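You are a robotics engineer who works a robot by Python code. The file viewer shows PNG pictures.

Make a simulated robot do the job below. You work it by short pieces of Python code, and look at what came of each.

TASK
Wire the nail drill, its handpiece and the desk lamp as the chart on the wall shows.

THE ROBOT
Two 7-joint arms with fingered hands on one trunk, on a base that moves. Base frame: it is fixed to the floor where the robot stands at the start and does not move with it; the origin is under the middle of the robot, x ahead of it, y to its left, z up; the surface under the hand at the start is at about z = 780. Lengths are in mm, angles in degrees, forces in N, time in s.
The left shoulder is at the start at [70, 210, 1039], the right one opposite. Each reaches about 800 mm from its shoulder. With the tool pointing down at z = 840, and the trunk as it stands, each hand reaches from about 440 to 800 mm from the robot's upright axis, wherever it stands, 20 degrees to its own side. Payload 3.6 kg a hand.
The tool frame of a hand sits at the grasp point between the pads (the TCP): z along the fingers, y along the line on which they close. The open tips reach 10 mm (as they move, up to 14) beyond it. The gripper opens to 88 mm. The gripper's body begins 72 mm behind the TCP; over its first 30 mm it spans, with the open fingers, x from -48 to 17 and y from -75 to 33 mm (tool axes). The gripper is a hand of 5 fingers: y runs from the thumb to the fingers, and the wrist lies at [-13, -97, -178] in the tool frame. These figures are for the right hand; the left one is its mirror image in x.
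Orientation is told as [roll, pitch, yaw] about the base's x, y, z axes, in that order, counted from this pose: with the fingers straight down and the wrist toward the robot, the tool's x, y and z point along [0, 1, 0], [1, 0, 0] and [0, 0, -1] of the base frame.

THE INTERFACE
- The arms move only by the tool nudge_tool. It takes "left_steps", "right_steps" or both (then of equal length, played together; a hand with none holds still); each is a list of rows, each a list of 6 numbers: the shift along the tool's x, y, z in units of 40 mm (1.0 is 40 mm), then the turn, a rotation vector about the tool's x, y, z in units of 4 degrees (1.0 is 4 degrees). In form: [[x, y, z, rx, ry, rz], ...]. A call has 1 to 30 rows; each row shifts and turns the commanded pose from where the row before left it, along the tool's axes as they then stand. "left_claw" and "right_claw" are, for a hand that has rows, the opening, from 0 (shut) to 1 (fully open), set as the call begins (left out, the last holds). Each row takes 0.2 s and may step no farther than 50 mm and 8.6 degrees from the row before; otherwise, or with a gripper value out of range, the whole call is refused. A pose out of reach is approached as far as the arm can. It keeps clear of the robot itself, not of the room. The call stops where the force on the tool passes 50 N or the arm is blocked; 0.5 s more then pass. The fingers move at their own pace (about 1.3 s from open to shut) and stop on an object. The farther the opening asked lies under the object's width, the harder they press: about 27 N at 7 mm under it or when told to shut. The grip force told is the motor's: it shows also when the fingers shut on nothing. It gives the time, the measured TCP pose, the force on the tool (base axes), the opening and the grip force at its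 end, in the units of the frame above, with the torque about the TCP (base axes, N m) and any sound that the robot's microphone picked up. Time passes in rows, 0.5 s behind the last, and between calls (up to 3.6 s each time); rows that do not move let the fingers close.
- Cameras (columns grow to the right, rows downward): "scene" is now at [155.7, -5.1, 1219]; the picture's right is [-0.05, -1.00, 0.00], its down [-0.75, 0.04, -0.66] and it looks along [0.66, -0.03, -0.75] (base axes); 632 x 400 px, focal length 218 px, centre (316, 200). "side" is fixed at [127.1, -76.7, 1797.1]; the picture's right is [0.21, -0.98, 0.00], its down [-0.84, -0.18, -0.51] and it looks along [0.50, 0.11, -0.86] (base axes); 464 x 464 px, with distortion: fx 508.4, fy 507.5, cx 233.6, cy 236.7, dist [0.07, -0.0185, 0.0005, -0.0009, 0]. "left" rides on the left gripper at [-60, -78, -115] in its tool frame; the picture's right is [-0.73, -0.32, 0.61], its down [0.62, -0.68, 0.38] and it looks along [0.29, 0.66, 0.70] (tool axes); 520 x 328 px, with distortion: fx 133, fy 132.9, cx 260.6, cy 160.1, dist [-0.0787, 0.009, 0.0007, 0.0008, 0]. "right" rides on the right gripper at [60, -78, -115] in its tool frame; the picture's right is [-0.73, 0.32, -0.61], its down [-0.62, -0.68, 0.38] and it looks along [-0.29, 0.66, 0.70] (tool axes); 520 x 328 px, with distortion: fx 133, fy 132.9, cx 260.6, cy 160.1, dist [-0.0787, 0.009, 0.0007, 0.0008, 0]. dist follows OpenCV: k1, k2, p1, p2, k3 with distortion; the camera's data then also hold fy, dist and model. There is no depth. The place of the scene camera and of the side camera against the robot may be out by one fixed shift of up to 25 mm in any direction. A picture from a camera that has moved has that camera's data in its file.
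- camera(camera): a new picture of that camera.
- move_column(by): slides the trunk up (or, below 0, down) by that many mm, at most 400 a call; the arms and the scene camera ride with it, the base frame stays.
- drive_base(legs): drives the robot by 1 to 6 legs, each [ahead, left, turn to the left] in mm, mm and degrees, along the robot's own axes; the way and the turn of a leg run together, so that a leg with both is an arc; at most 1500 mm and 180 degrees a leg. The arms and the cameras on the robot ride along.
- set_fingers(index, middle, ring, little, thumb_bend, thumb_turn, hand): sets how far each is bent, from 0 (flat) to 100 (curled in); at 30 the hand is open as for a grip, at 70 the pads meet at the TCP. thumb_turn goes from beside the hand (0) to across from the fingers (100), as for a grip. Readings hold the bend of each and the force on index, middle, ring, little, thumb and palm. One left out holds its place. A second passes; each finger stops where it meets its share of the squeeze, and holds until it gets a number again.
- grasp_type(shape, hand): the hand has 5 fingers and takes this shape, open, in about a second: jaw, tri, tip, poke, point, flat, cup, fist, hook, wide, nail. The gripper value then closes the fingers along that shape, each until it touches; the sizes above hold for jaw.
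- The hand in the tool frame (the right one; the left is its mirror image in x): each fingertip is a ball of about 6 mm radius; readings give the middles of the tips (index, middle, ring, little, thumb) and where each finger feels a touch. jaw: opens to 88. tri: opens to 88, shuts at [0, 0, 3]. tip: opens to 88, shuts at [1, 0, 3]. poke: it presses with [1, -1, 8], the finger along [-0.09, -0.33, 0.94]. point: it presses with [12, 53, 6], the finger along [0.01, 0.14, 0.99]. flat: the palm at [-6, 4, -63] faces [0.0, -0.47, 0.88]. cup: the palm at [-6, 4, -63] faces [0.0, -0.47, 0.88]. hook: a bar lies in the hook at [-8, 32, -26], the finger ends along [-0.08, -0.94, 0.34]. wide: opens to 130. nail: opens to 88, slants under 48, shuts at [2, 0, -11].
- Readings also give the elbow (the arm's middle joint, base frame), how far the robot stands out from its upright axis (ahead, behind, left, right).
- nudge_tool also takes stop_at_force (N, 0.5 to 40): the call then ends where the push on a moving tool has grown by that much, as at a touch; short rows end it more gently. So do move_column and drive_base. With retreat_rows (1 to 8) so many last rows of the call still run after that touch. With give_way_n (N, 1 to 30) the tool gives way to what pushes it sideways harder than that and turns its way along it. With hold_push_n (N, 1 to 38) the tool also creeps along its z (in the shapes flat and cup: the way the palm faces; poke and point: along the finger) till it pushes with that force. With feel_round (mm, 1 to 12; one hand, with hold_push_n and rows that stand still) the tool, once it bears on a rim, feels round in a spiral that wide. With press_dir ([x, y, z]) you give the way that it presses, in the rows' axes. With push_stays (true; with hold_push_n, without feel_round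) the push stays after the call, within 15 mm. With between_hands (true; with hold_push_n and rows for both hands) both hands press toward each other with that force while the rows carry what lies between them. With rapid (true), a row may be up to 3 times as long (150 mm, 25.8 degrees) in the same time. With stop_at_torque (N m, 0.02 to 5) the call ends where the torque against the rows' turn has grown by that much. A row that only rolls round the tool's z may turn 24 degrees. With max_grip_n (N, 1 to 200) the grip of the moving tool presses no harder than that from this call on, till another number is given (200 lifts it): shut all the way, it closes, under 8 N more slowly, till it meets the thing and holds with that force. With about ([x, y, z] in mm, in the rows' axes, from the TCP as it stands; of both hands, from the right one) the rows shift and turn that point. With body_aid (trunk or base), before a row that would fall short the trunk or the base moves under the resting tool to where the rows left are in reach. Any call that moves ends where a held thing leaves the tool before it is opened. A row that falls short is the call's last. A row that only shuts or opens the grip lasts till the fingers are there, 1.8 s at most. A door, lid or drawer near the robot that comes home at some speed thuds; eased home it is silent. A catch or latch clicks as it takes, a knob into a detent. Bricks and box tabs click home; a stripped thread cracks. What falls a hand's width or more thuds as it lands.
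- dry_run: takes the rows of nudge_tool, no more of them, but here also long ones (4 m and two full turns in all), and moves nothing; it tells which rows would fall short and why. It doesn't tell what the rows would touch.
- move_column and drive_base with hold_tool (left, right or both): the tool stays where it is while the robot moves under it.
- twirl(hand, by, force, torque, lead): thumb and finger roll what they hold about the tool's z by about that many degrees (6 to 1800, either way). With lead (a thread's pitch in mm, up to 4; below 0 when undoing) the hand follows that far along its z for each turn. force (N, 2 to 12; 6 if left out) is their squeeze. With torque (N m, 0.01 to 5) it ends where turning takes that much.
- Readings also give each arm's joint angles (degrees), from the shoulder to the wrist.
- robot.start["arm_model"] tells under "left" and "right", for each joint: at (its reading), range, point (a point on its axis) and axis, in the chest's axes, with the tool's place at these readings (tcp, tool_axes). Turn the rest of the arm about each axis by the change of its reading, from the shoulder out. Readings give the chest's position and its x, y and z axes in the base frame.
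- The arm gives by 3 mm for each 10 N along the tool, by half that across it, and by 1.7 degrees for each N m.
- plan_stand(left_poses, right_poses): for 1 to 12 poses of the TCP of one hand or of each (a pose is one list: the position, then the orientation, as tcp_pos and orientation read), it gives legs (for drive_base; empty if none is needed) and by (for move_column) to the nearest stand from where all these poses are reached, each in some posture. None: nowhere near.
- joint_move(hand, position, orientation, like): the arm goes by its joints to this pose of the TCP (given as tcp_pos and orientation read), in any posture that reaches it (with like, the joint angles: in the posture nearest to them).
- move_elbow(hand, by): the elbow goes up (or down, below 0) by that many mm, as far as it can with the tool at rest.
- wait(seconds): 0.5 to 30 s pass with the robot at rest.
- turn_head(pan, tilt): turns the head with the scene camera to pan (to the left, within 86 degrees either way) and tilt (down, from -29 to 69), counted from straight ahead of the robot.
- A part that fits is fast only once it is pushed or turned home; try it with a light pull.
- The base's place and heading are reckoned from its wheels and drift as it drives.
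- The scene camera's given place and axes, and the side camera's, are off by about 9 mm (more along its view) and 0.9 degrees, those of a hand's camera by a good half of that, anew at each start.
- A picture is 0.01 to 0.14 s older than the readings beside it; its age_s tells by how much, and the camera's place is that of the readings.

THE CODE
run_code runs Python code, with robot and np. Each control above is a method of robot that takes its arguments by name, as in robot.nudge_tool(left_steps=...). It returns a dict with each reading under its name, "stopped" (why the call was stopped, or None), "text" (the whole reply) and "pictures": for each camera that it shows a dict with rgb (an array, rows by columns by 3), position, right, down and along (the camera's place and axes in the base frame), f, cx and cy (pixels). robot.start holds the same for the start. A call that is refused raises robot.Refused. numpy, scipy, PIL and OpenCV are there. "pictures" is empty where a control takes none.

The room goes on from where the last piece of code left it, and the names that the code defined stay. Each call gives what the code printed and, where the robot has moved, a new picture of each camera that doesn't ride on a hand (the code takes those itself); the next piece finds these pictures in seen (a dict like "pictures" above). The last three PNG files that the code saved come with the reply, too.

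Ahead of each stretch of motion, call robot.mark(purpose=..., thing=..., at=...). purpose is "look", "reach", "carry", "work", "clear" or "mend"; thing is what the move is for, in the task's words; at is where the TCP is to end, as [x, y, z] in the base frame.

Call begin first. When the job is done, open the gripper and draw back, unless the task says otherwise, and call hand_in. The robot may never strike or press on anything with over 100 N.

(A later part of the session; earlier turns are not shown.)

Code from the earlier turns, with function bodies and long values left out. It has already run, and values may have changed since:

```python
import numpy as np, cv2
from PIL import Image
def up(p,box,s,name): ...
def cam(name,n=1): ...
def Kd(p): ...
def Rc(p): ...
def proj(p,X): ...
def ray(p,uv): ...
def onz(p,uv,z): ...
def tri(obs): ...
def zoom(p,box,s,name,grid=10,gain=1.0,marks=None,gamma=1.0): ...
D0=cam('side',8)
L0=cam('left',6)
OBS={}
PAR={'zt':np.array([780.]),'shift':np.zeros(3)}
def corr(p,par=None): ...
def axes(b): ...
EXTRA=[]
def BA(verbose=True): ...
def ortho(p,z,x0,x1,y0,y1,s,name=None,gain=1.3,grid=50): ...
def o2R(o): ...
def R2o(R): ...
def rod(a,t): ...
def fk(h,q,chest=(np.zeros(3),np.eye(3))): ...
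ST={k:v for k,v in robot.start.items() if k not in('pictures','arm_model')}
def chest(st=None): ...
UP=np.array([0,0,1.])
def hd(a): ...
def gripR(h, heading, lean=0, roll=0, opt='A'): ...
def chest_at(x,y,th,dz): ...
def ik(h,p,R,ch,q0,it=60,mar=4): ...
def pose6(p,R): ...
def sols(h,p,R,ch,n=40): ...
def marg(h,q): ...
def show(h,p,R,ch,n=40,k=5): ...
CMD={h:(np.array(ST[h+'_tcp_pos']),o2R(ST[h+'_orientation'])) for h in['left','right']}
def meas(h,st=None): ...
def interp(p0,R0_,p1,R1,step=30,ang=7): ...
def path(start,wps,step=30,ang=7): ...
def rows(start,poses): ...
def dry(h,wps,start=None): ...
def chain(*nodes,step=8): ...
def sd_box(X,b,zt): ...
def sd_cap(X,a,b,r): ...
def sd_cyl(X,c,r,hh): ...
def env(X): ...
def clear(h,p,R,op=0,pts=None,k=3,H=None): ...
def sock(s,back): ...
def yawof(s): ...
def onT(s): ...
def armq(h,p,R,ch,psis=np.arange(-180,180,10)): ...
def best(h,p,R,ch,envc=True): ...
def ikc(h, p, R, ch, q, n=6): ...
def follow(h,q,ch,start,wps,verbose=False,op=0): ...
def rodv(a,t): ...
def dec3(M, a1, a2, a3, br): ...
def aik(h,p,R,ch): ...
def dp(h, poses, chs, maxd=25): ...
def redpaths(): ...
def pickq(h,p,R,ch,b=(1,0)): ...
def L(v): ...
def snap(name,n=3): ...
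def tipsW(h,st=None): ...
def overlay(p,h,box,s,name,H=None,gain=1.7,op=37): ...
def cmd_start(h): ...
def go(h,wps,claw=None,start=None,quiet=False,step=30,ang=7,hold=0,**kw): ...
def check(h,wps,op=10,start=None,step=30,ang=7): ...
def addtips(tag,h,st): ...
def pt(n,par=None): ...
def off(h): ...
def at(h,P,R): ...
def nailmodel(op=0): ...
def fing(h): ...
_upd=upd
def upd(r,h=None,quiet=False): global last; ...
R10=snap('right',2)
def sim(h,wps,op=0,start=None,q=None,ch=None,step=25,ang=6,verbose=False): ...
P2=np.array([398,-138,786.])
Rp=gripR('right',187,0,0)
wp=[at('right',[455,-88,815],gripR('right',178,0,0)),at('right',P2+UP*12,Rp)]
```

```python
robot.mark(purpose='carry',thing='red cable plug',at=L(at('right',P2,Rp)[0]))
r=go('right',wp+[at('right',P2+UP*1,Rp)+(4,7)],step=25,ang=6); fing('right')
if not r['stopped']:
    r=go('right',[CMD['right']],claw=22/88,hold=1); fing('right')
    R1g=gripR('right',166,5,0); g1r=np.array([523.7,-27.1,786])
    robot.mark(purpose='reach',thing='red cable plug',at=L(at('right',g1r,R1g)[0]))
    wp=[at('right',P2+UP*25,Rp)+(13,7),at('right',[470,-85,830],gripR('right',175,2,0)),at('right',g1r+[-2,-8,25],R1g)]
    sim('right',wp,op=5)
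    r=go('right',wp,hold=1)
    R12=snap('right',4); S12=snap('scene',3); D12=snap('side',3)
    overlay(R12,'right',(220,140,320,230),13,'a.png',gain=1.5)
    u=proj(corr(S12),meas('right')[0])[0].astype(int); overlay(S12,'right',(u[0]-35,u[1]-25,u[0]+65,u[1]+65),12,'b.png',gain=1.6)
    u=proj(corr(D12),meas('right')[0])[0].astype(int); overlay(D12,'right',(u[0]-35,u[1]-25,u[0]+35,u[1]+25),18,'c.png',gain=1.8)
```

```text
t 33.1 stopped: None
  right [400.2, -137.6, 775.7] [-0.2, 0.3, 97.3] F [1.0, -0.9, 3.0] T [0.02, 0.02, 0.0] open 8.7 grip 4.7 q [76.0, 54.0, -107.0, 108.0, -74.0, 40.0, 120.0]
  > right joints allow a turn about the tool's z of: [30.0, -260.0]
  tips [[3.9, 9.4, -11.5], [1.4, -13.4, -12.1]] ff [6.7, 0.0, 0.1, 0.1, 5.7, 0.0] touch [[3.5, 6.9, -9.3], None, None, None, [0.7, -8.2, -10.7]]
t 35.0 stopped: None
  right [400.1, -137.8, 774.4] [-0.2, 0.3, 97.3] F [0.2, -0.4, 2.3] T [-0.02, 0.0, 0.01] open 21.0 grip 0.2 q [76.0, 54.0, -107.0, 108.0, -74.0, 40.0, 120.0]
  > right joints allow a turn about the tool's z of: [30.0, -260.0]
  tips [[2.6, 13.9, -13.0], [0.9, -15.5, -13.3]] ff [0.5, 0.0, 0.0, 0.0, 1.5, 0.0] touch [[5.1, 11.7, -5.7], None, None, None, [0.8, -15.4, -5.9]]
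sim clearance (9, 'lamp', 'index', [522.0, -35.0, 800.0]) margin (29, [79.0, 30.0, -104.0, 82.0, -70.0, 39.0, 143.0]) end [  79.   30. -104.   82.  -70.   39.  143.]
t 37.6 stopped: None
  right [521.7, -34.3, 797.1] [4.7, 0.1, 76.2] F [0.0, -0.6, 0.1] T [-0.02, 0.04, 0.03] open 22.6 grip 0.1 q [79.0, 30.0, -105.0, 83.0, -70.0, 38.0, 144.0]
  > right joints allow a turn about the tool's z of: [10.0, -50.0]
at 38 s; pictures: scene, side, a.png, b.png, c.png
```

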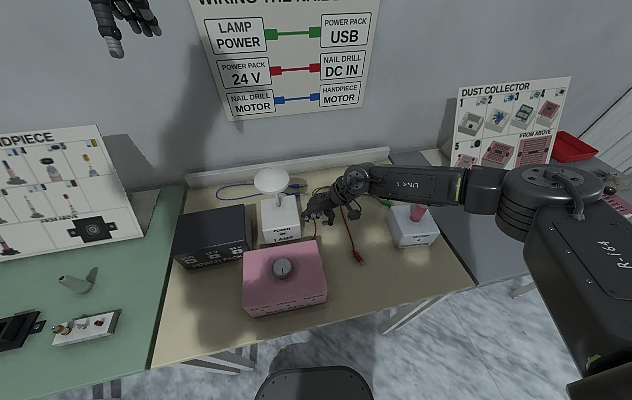

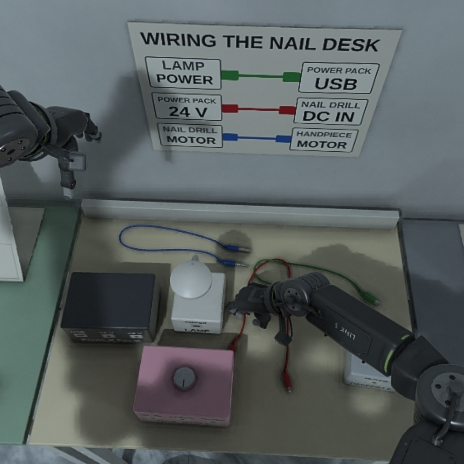

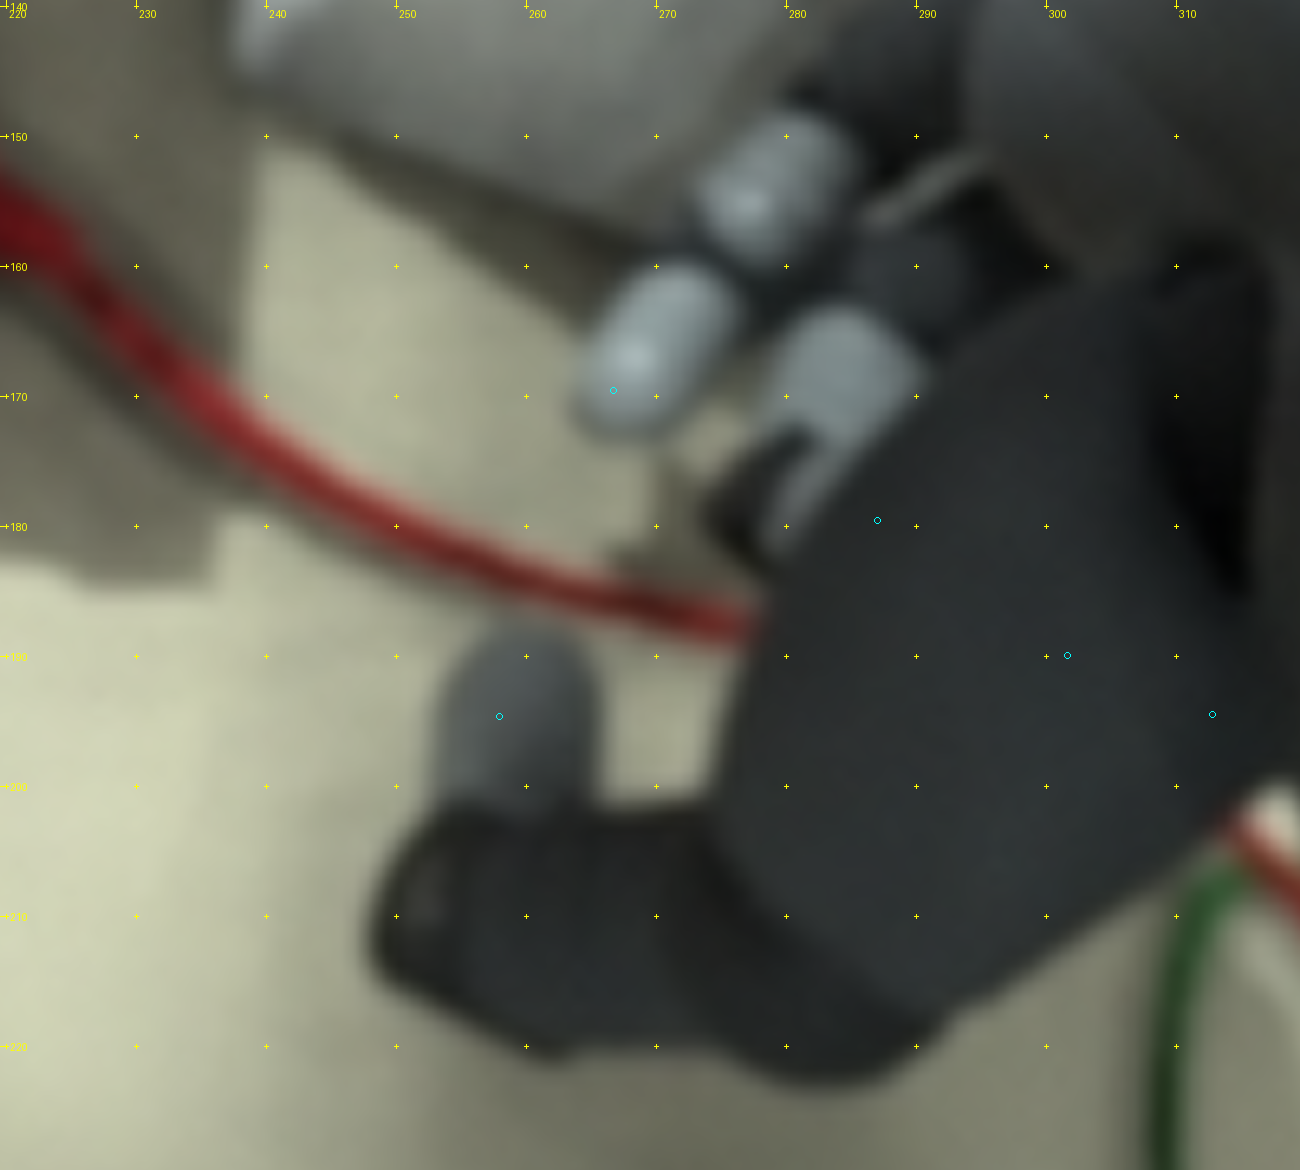

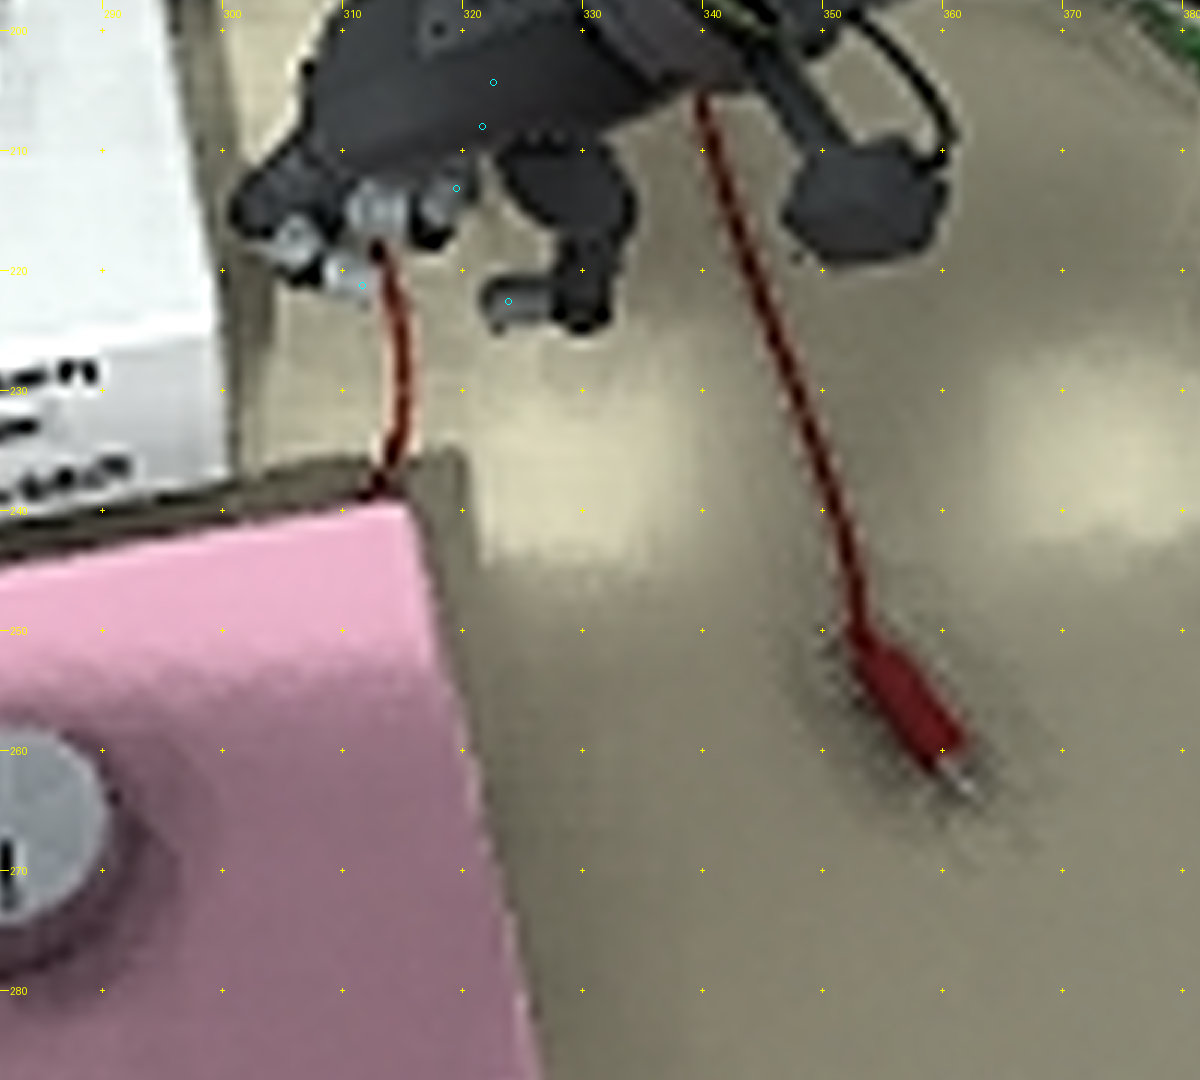

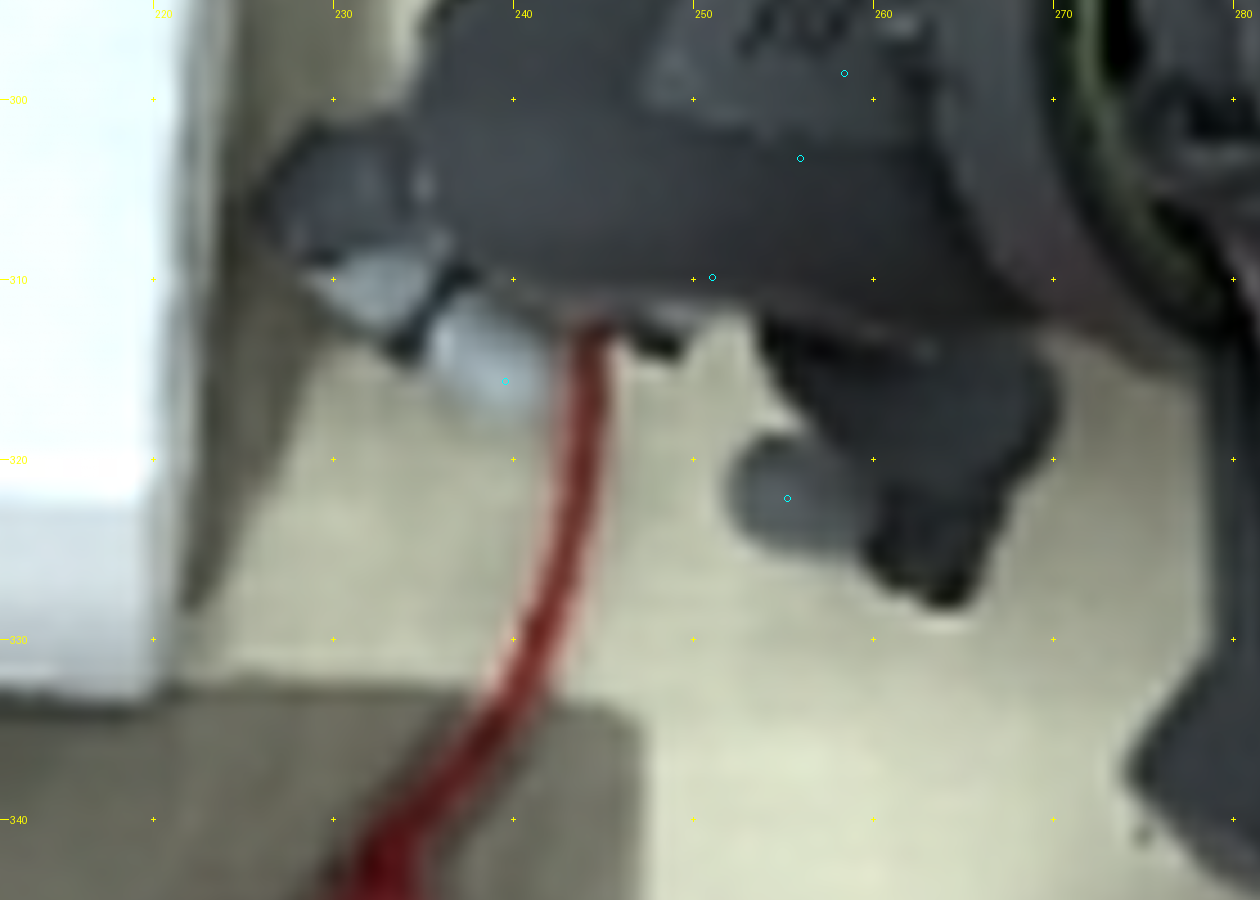

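```python
zoom(R12,(130,70,520,328),4,'a.png',gain=1.4)
ortho(corr(D12),784,300,830,-380,200,2.5,'b.png',gain=1.6)
L12=snap('left',3); zoom(L12,(320,70,520,250),7,'c.png',gain=1.3)
```

```text
at 38 s; pictures: a.png, b.png, c.png
```

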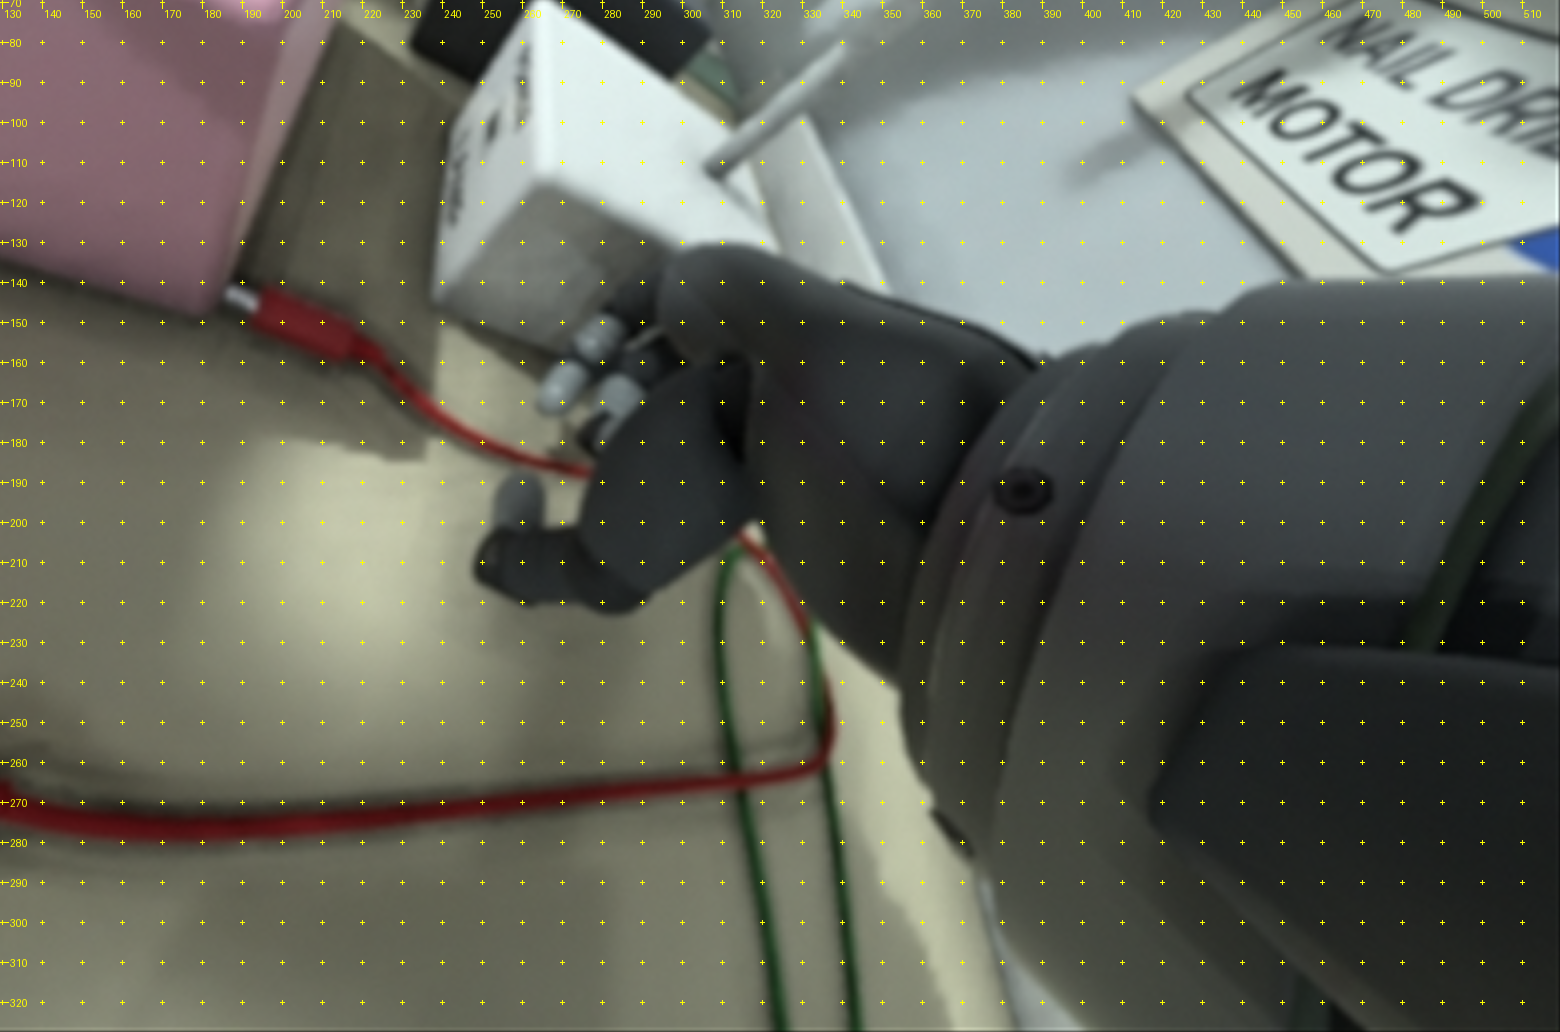

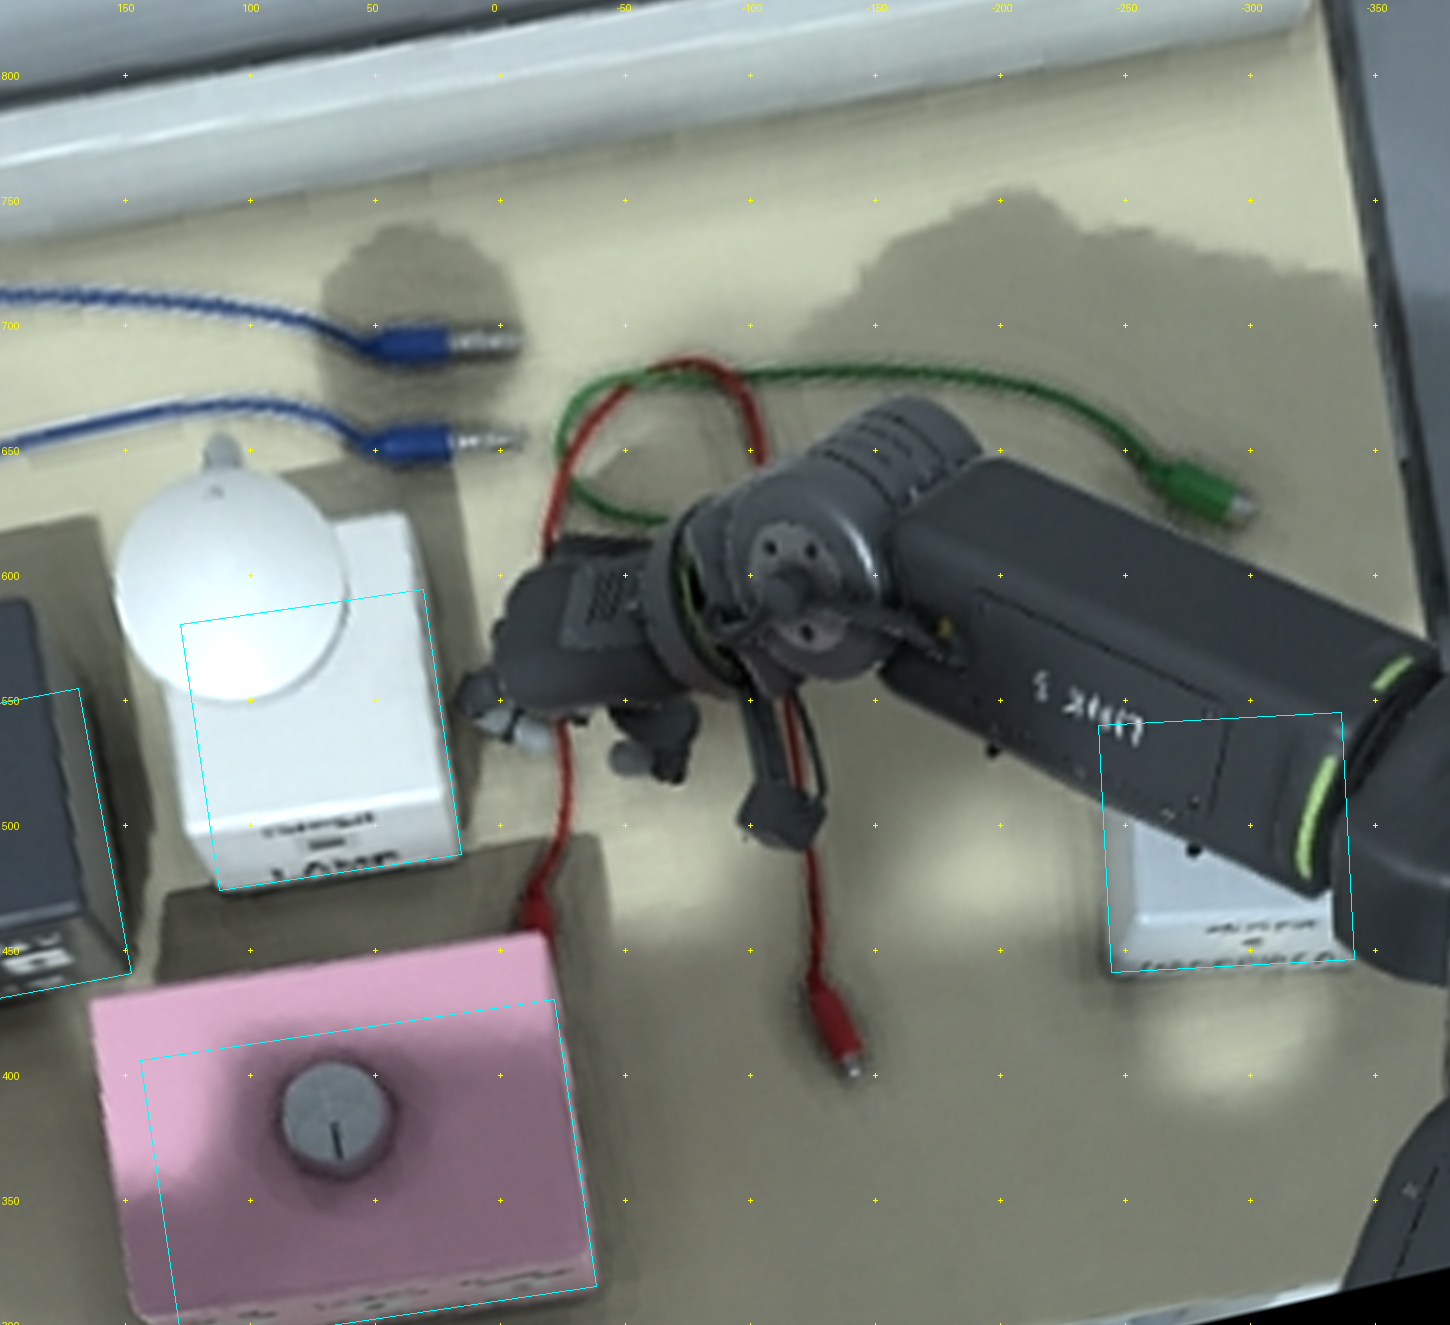

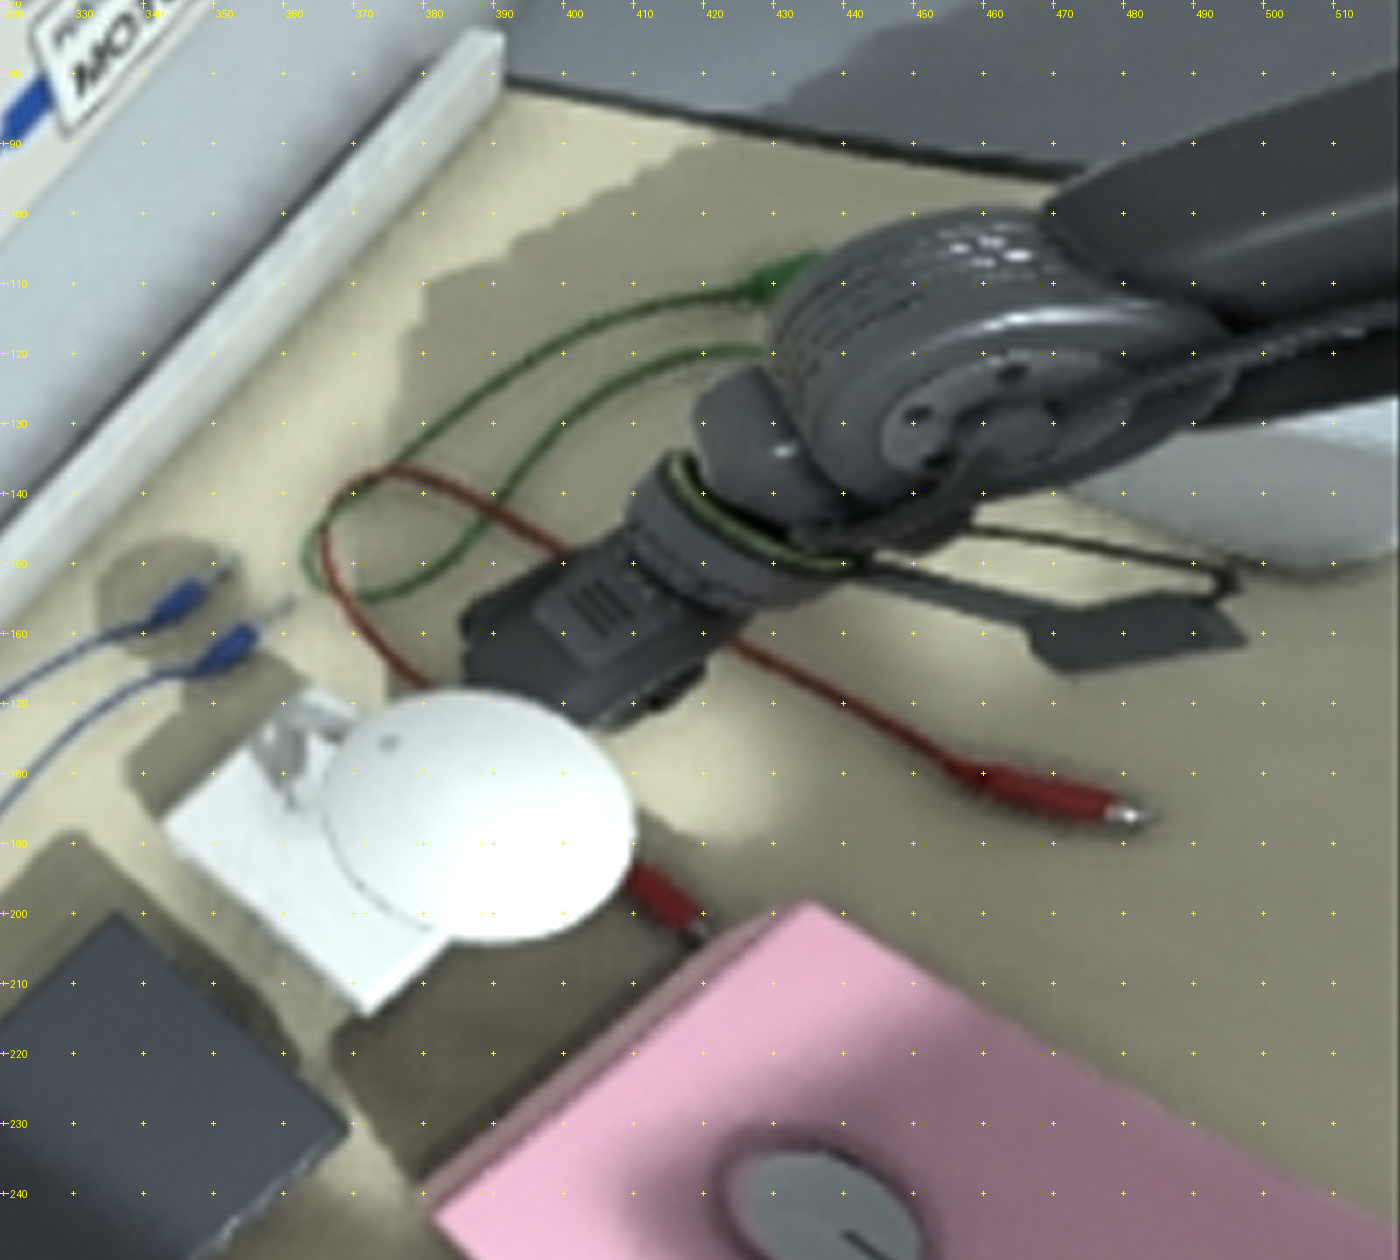

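```python
a=zoom(D12,(245,252,295,287),20,None,grid=0,gain=1.7); b=zoom(L12,(355,128,395,163),20,None,grid=0,gain=1.4)
Image.fromarray(np.hstack([a,b])).save('a.png')
a=zoom(D0,(262,224,312,259),20,None,grid=0,gain=1.7); b=zoom(L0,(343,98,383,133),20,None,grid=0,gain=1.4)
Image.fromarray(np.hstack([a,b])).save('b.png')
zoom(R12,(170,100,270,175),14,'c.png',grid=5,gain=1.6)
```

```text
at 38 s; pictures: a.png, b.png, c.png
```

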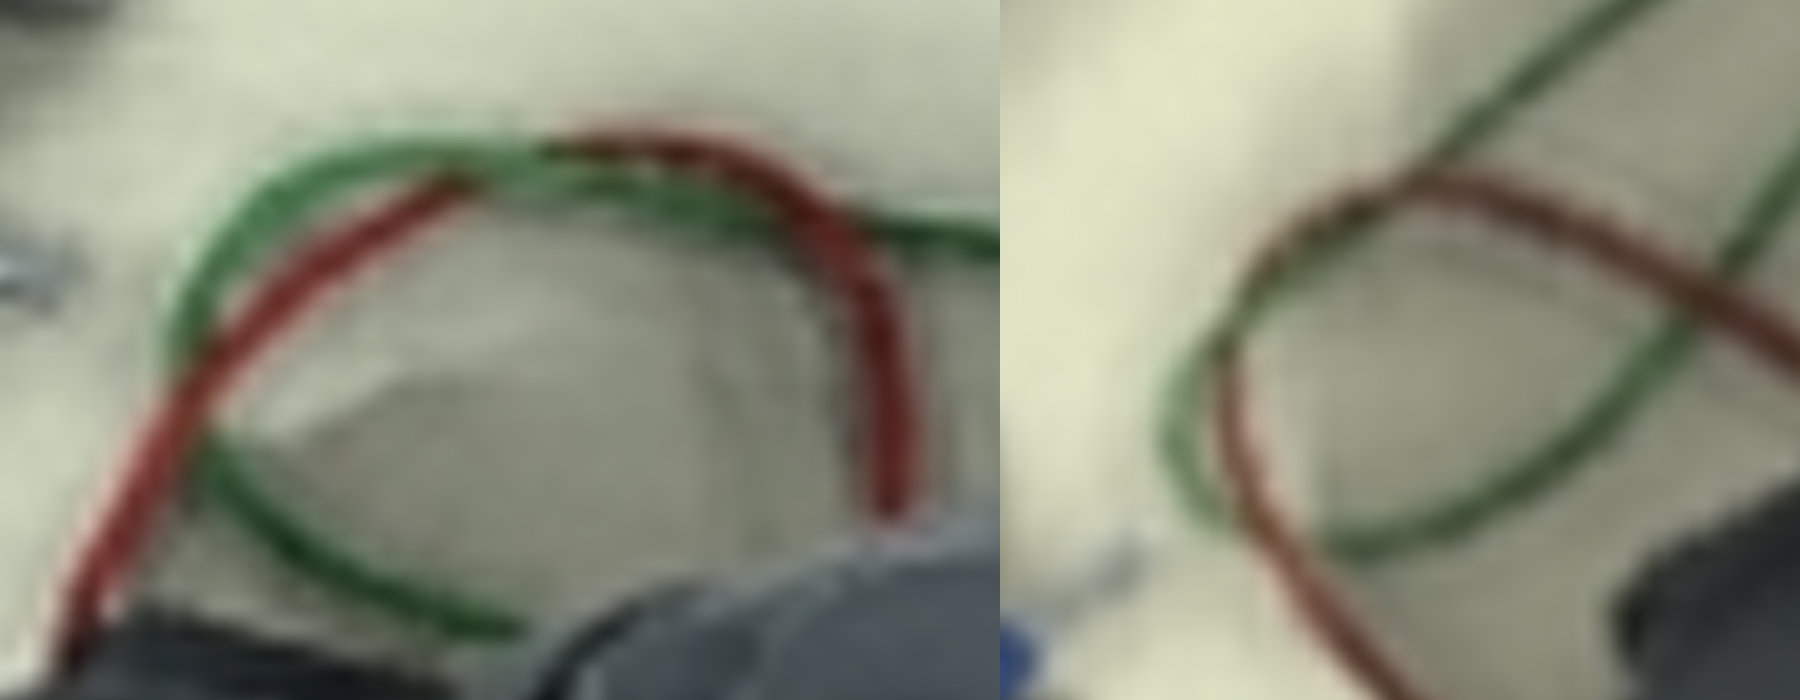

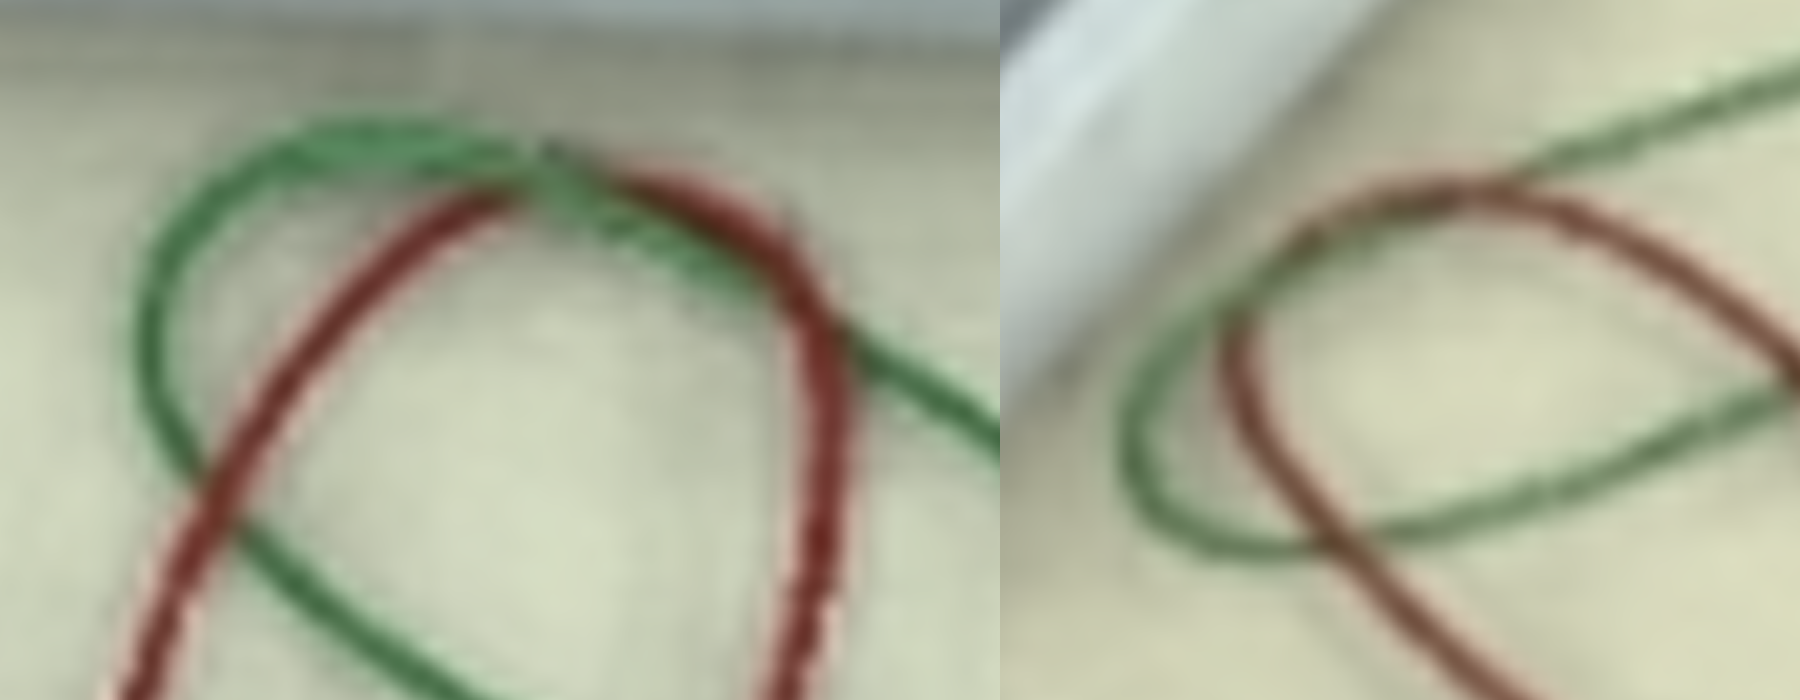

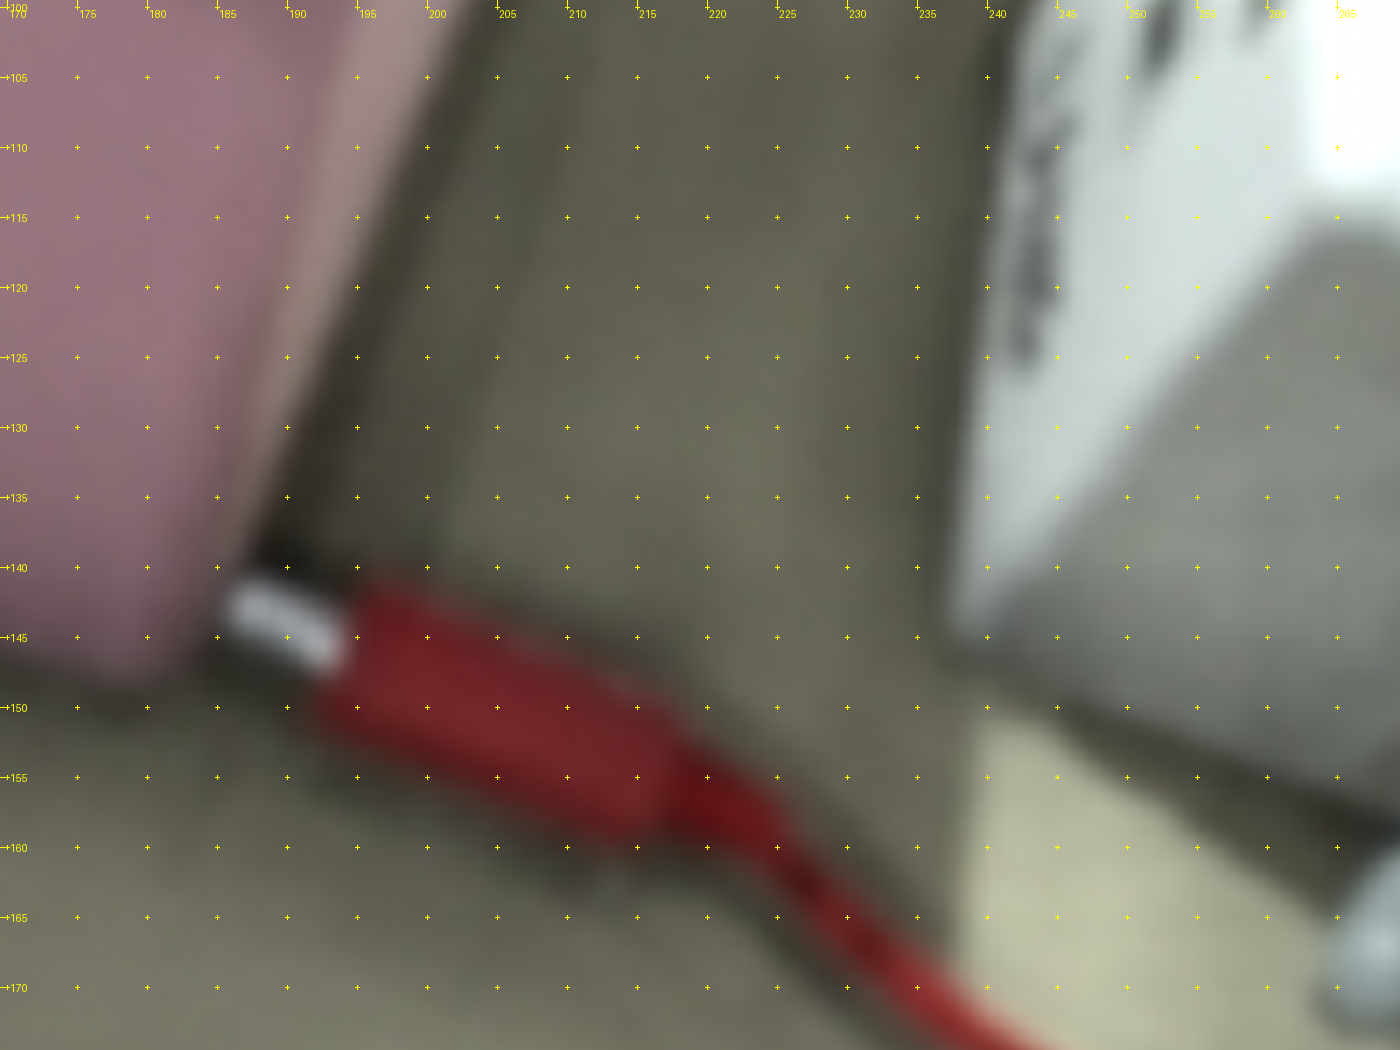

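```python
OBS['R12']=(R12,{'drill.bBR':(181,149,1.2),'lamp.bFR':(237.3,146),'lamp.tFR':(264,114),'lamp:pw':(252.4,101.7,.6)})
PAR['zt'][0]=780.2; EXTRA[-1]=lambda par:(par['zt'][0]-780.1)/0.3
BA(False); zt=PAR['zt'][0]; print(zt,PAR['lamp'].round(1),PAR['drill'].round(1))
c=corr(R12); X=[onz(c,u,785.7) for u in[(185.3,142.6),(194.5,146.3),(216,155.3)]]; print(np.round(X,1)); d=X[1]-X[2]; h1=np.degrees(np.arctan2(d[1],d[0]))%360; print(h1,np.linalg.norm(d))
print(onz(corr(L12),(417.5,200),785.7),pt('drill.bBR'))
g1r=X[1]-hd(h1)*17.5
for lean in(0,4,8):
  for dy in(0,-8):
    print(lean,dy,clear('right',*at('right',g1r,gripR('right',h1+dy,lean)),5))
```

```text
780.212942133706 [480.9  63.8   8.4  98.1 107.8  66.7] [303.1  44.2   8.4 167.5 116.3  87.1]
[[432.4 -15.7 785.7]
 [442.2 -15.2 785.7]
 [467.  -14.4 785.7]]
181.68906839398647 24.757835266182237
[443.60360684 -15.20926963 785.7       ] [430.3540942  -21.76190023 780.21294213]
0 0 [(2, 'lamp', 'ring'), (14, 'drill', 'palm'), (78, 'knob', 'palm')]
0 -8 [(3, 'lamp', 'ring'), (13, 'drill', 'palm'), (79, 'knob', 'palm')]
4 0 [(0, 'lamp', 'ring'), (18, 'drill', 'palm'), (78, 'stem', 'little')]
4 -8 [(3, 'lamp', 'palm'), (18, 'drill', 'palm'), (82, 'stem', 'little')]
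8 0 [(-1, 'lamp', 'ring'), (22, 'drill', 'index'), (76, 'stem', 'little')]
8 -8 [(1, 'lamp', 'palm'), (23, 'drill', 'palm'), (81, 'stem', 'little')]
at 38 s; pictures: none, as the robot has not moved
```

```python
PIN={'right':np.array([2.5,0,-11.3]),'left':np.array([-2.5,0,-11.3])}
R1g=gripR('right',h1-5,4); rt=hd(h1+90); g=g1r+rt*3.5
robot.mark(purpose='reach',thing='red cable plug',at=L(at('right',g,R1g)[0]))
wp=[at('right',[465,-38,812],R1g),at('right',g+UP*15,R1g)+(10,7)]
sim('right',wp+[at('right',g,R1g)],op=5,step=10)
r=go('right',wp,hold=1,step=20); fing('right')
R13=snap('right',3); overlay(R13,'right',(220,130,320,220),13,'a.png',gain=1.6)
c=corr(R13); zoom(R13,(220,130,320,220),13,'a.png',gain=1.6,marks=proj(c,X)); print(tipsW('right')[[0,4]].round(1))
```

```text
sim clearance (4, 'lamp', 'index', [485.0, -37.0, 800.0]) margin (30, [79.0, 31.0, -107.0, 92.0, -74.0, 37.0, 142.0]) end [  77.   31. -107.   91.  -74.   36.  140.]
t 39.3 stopped: None
  right [462.1, -18.7, 784.8] [4.0, 0.2, 87.2] F [0.2, -0.1, -0.3] T [0.03, -0.01, -0.02] open 22.6 grip 0.2 q [79.0, 31.0, -107.0, 92.0, -74.0, 37.0, 142.0]
  > right joints allow a turn about the tool's z of: [10.0, -70.0]
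  tips [[2.1, 17.6, -9.3], [1.8, -17.7, -11.2]] ff [0.0, 0.0, 0.0, 0.0, 0.0, 0.1] touch None
[[461.5  -1.  794.2]
 [460.2 -36.3 796.2]]
at 39 s; pictures: scene, side, a.png
```

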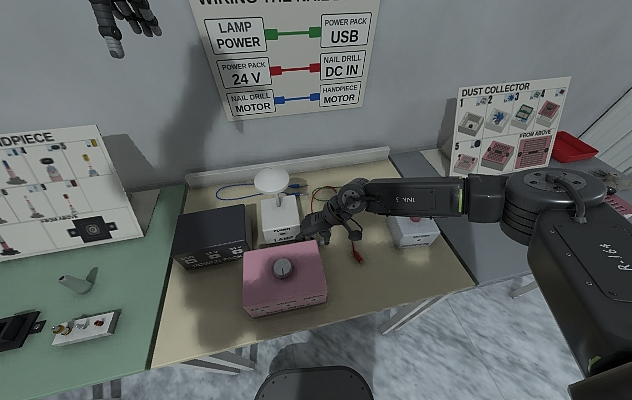

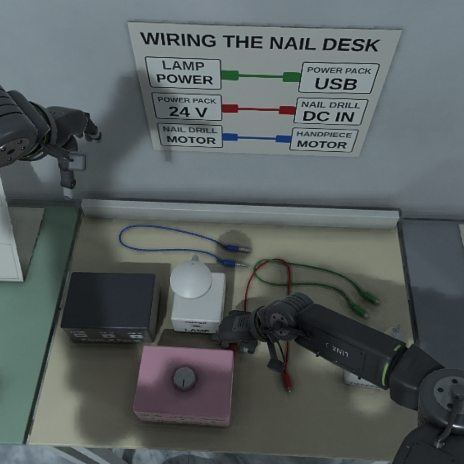

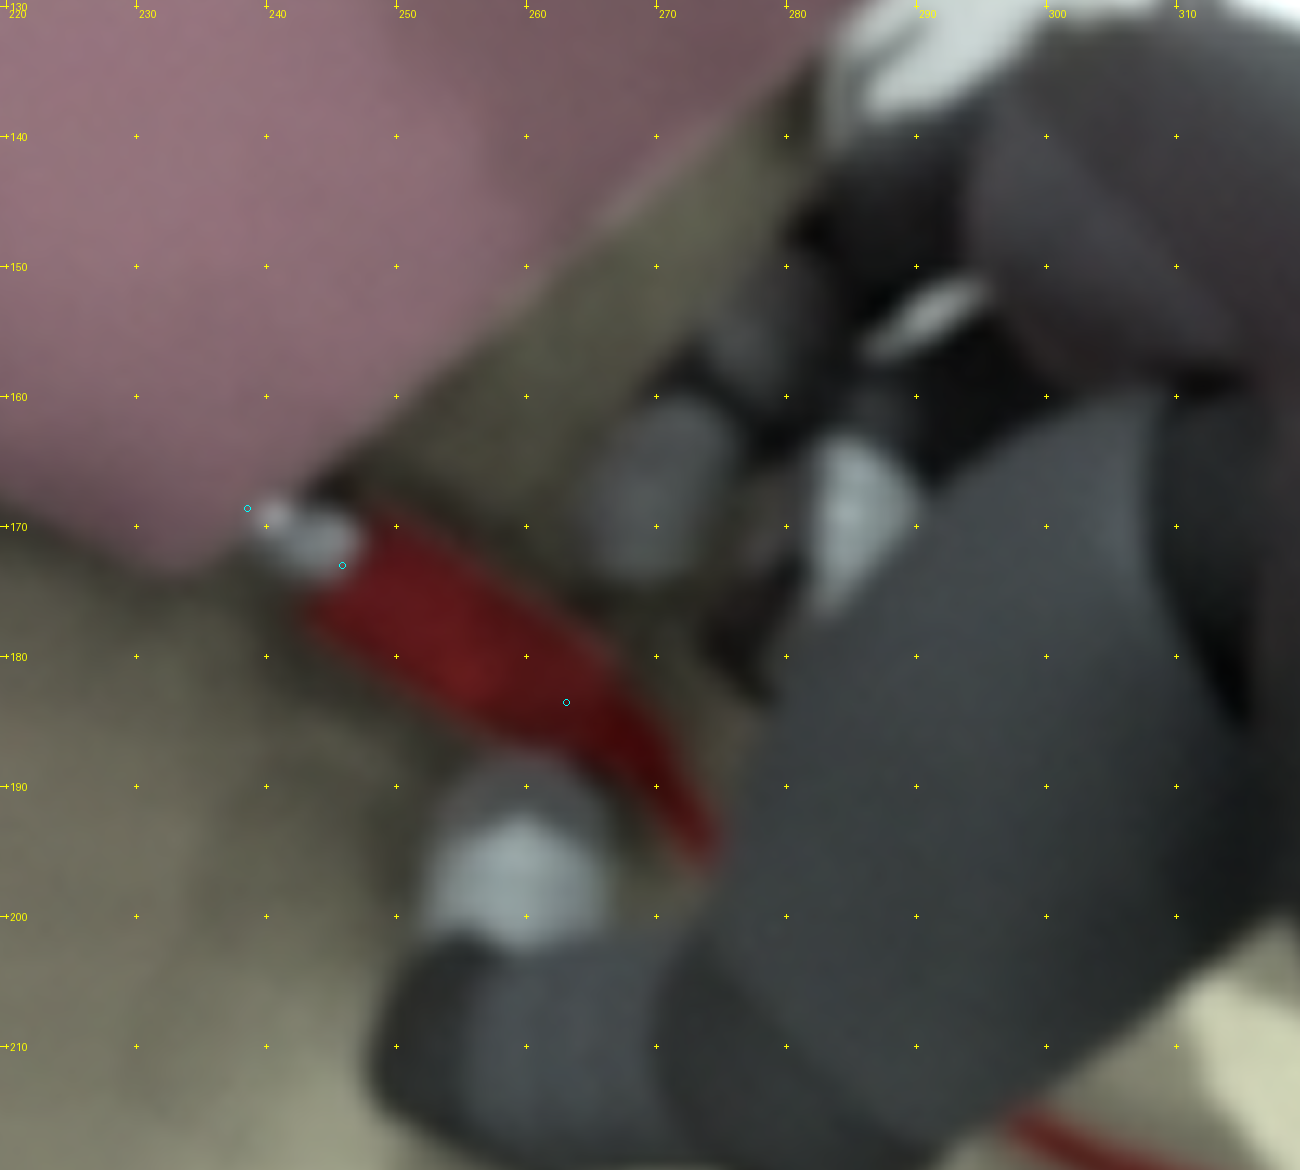

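```python
def press_shut(h,grip=5,n=6):
    r=upd(robot.nudge_tool(**{h+'_steps':[[0]*6]*n},hold_push_n=3),h); fing(h)
    r=upd(robot.nudge_tool(**{h+'_steps':[[0]*6]*8,h+'_claw':0.0},max_grip_n=grip,hold_push_n=3),h); fing(h)
    CMD[h]=meas(h); return r
r=press_shut('right')
R14=snap('right',2); overlay(R14,'right',(230,145,300,215),16,'a.png',gain=1.8)
if ST['right_opening']>5:
    p,R=CMD['right']; robot.mark(purpose='carry',thing='red cable plug',at=[280,96,805])
    r=go('right',[(p+UP*24+[2,-3,0],R,8,7),(p+UP*50+[4,-30,0],R,15,7)]); fing('right'); CMD['right']=meas('right')
    R15=snap('right',3); overlay(R15,'right',(230,145,300,215),16,'b.png',gain=1.6)
```

```text
t 41.0 stopped: None
  right [461.8, -18.6, 779.8] [4.1, 0.2, 87.0] F [-0.3, -0.5, 0.9] T [-0.01, -0.05, 0.0] open 22.6 grip 0.1 q [78.0, 31.0, -107.0, 92.0, -74.0, 37.0, 141.0]
  > right joints allow a turn about the tool's z of: [10.0, -80.0]
  tips [[2.1, 17.6, -9.3], [1.8, -17.7, -11.2]] ff [0.0, 0.0, 0.0, 0.0, 0.1, 0.1] touch None
t 43.9 stopped: None
  right [460.9, -17.9, 779.8] [4.1, 0.2, 87.0] F [0.2, -0.1, 2.4] T [-0.02, 0.03, 0.0] open 7.1 grip 5.0 q [78.0, 31.0, -107.0, 92.0, -74.0, 37.0, 141.0]
  > right joints allow a turn about the tool's z of: [10.0, -80.0]
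  tips [[2.5, 8.3, -9.7], [2.6, -12.9, -12.1]] ff [5.6, 0.0, 0.1, 0.0, 5.6, 0.0] touch [[0.2, 3.8, -6.7], None, None, None, [-0.4, -9.6, -6.2]]
t 45.8 stopped: None
  right [463.5, -48.6, 828.0] [4.0, 0.1, 87.0] F [0.0, 0.3, 0.1] T [-0.01, 0.0, 0.0] open 6.3 grip 4.7 q [83.0, 38.0, -105.0, 98.0, -72.0, 42.0, 141.0]
  > right joints allow a turn about the tool's z of: [10.0, -80.0]
  tips [[2.9, 6.2, -10.4], [0.2, -13.8, -12.1]] ff [4.2, 0.0, 0.1, 0.1, 3.9, 0.0] touch [[0.6, 3.2, -6.5], None, None, None, [-1.0, -8.9, -6.9]]
at 46 s; pictures: scene, side, a.png, b.png
```

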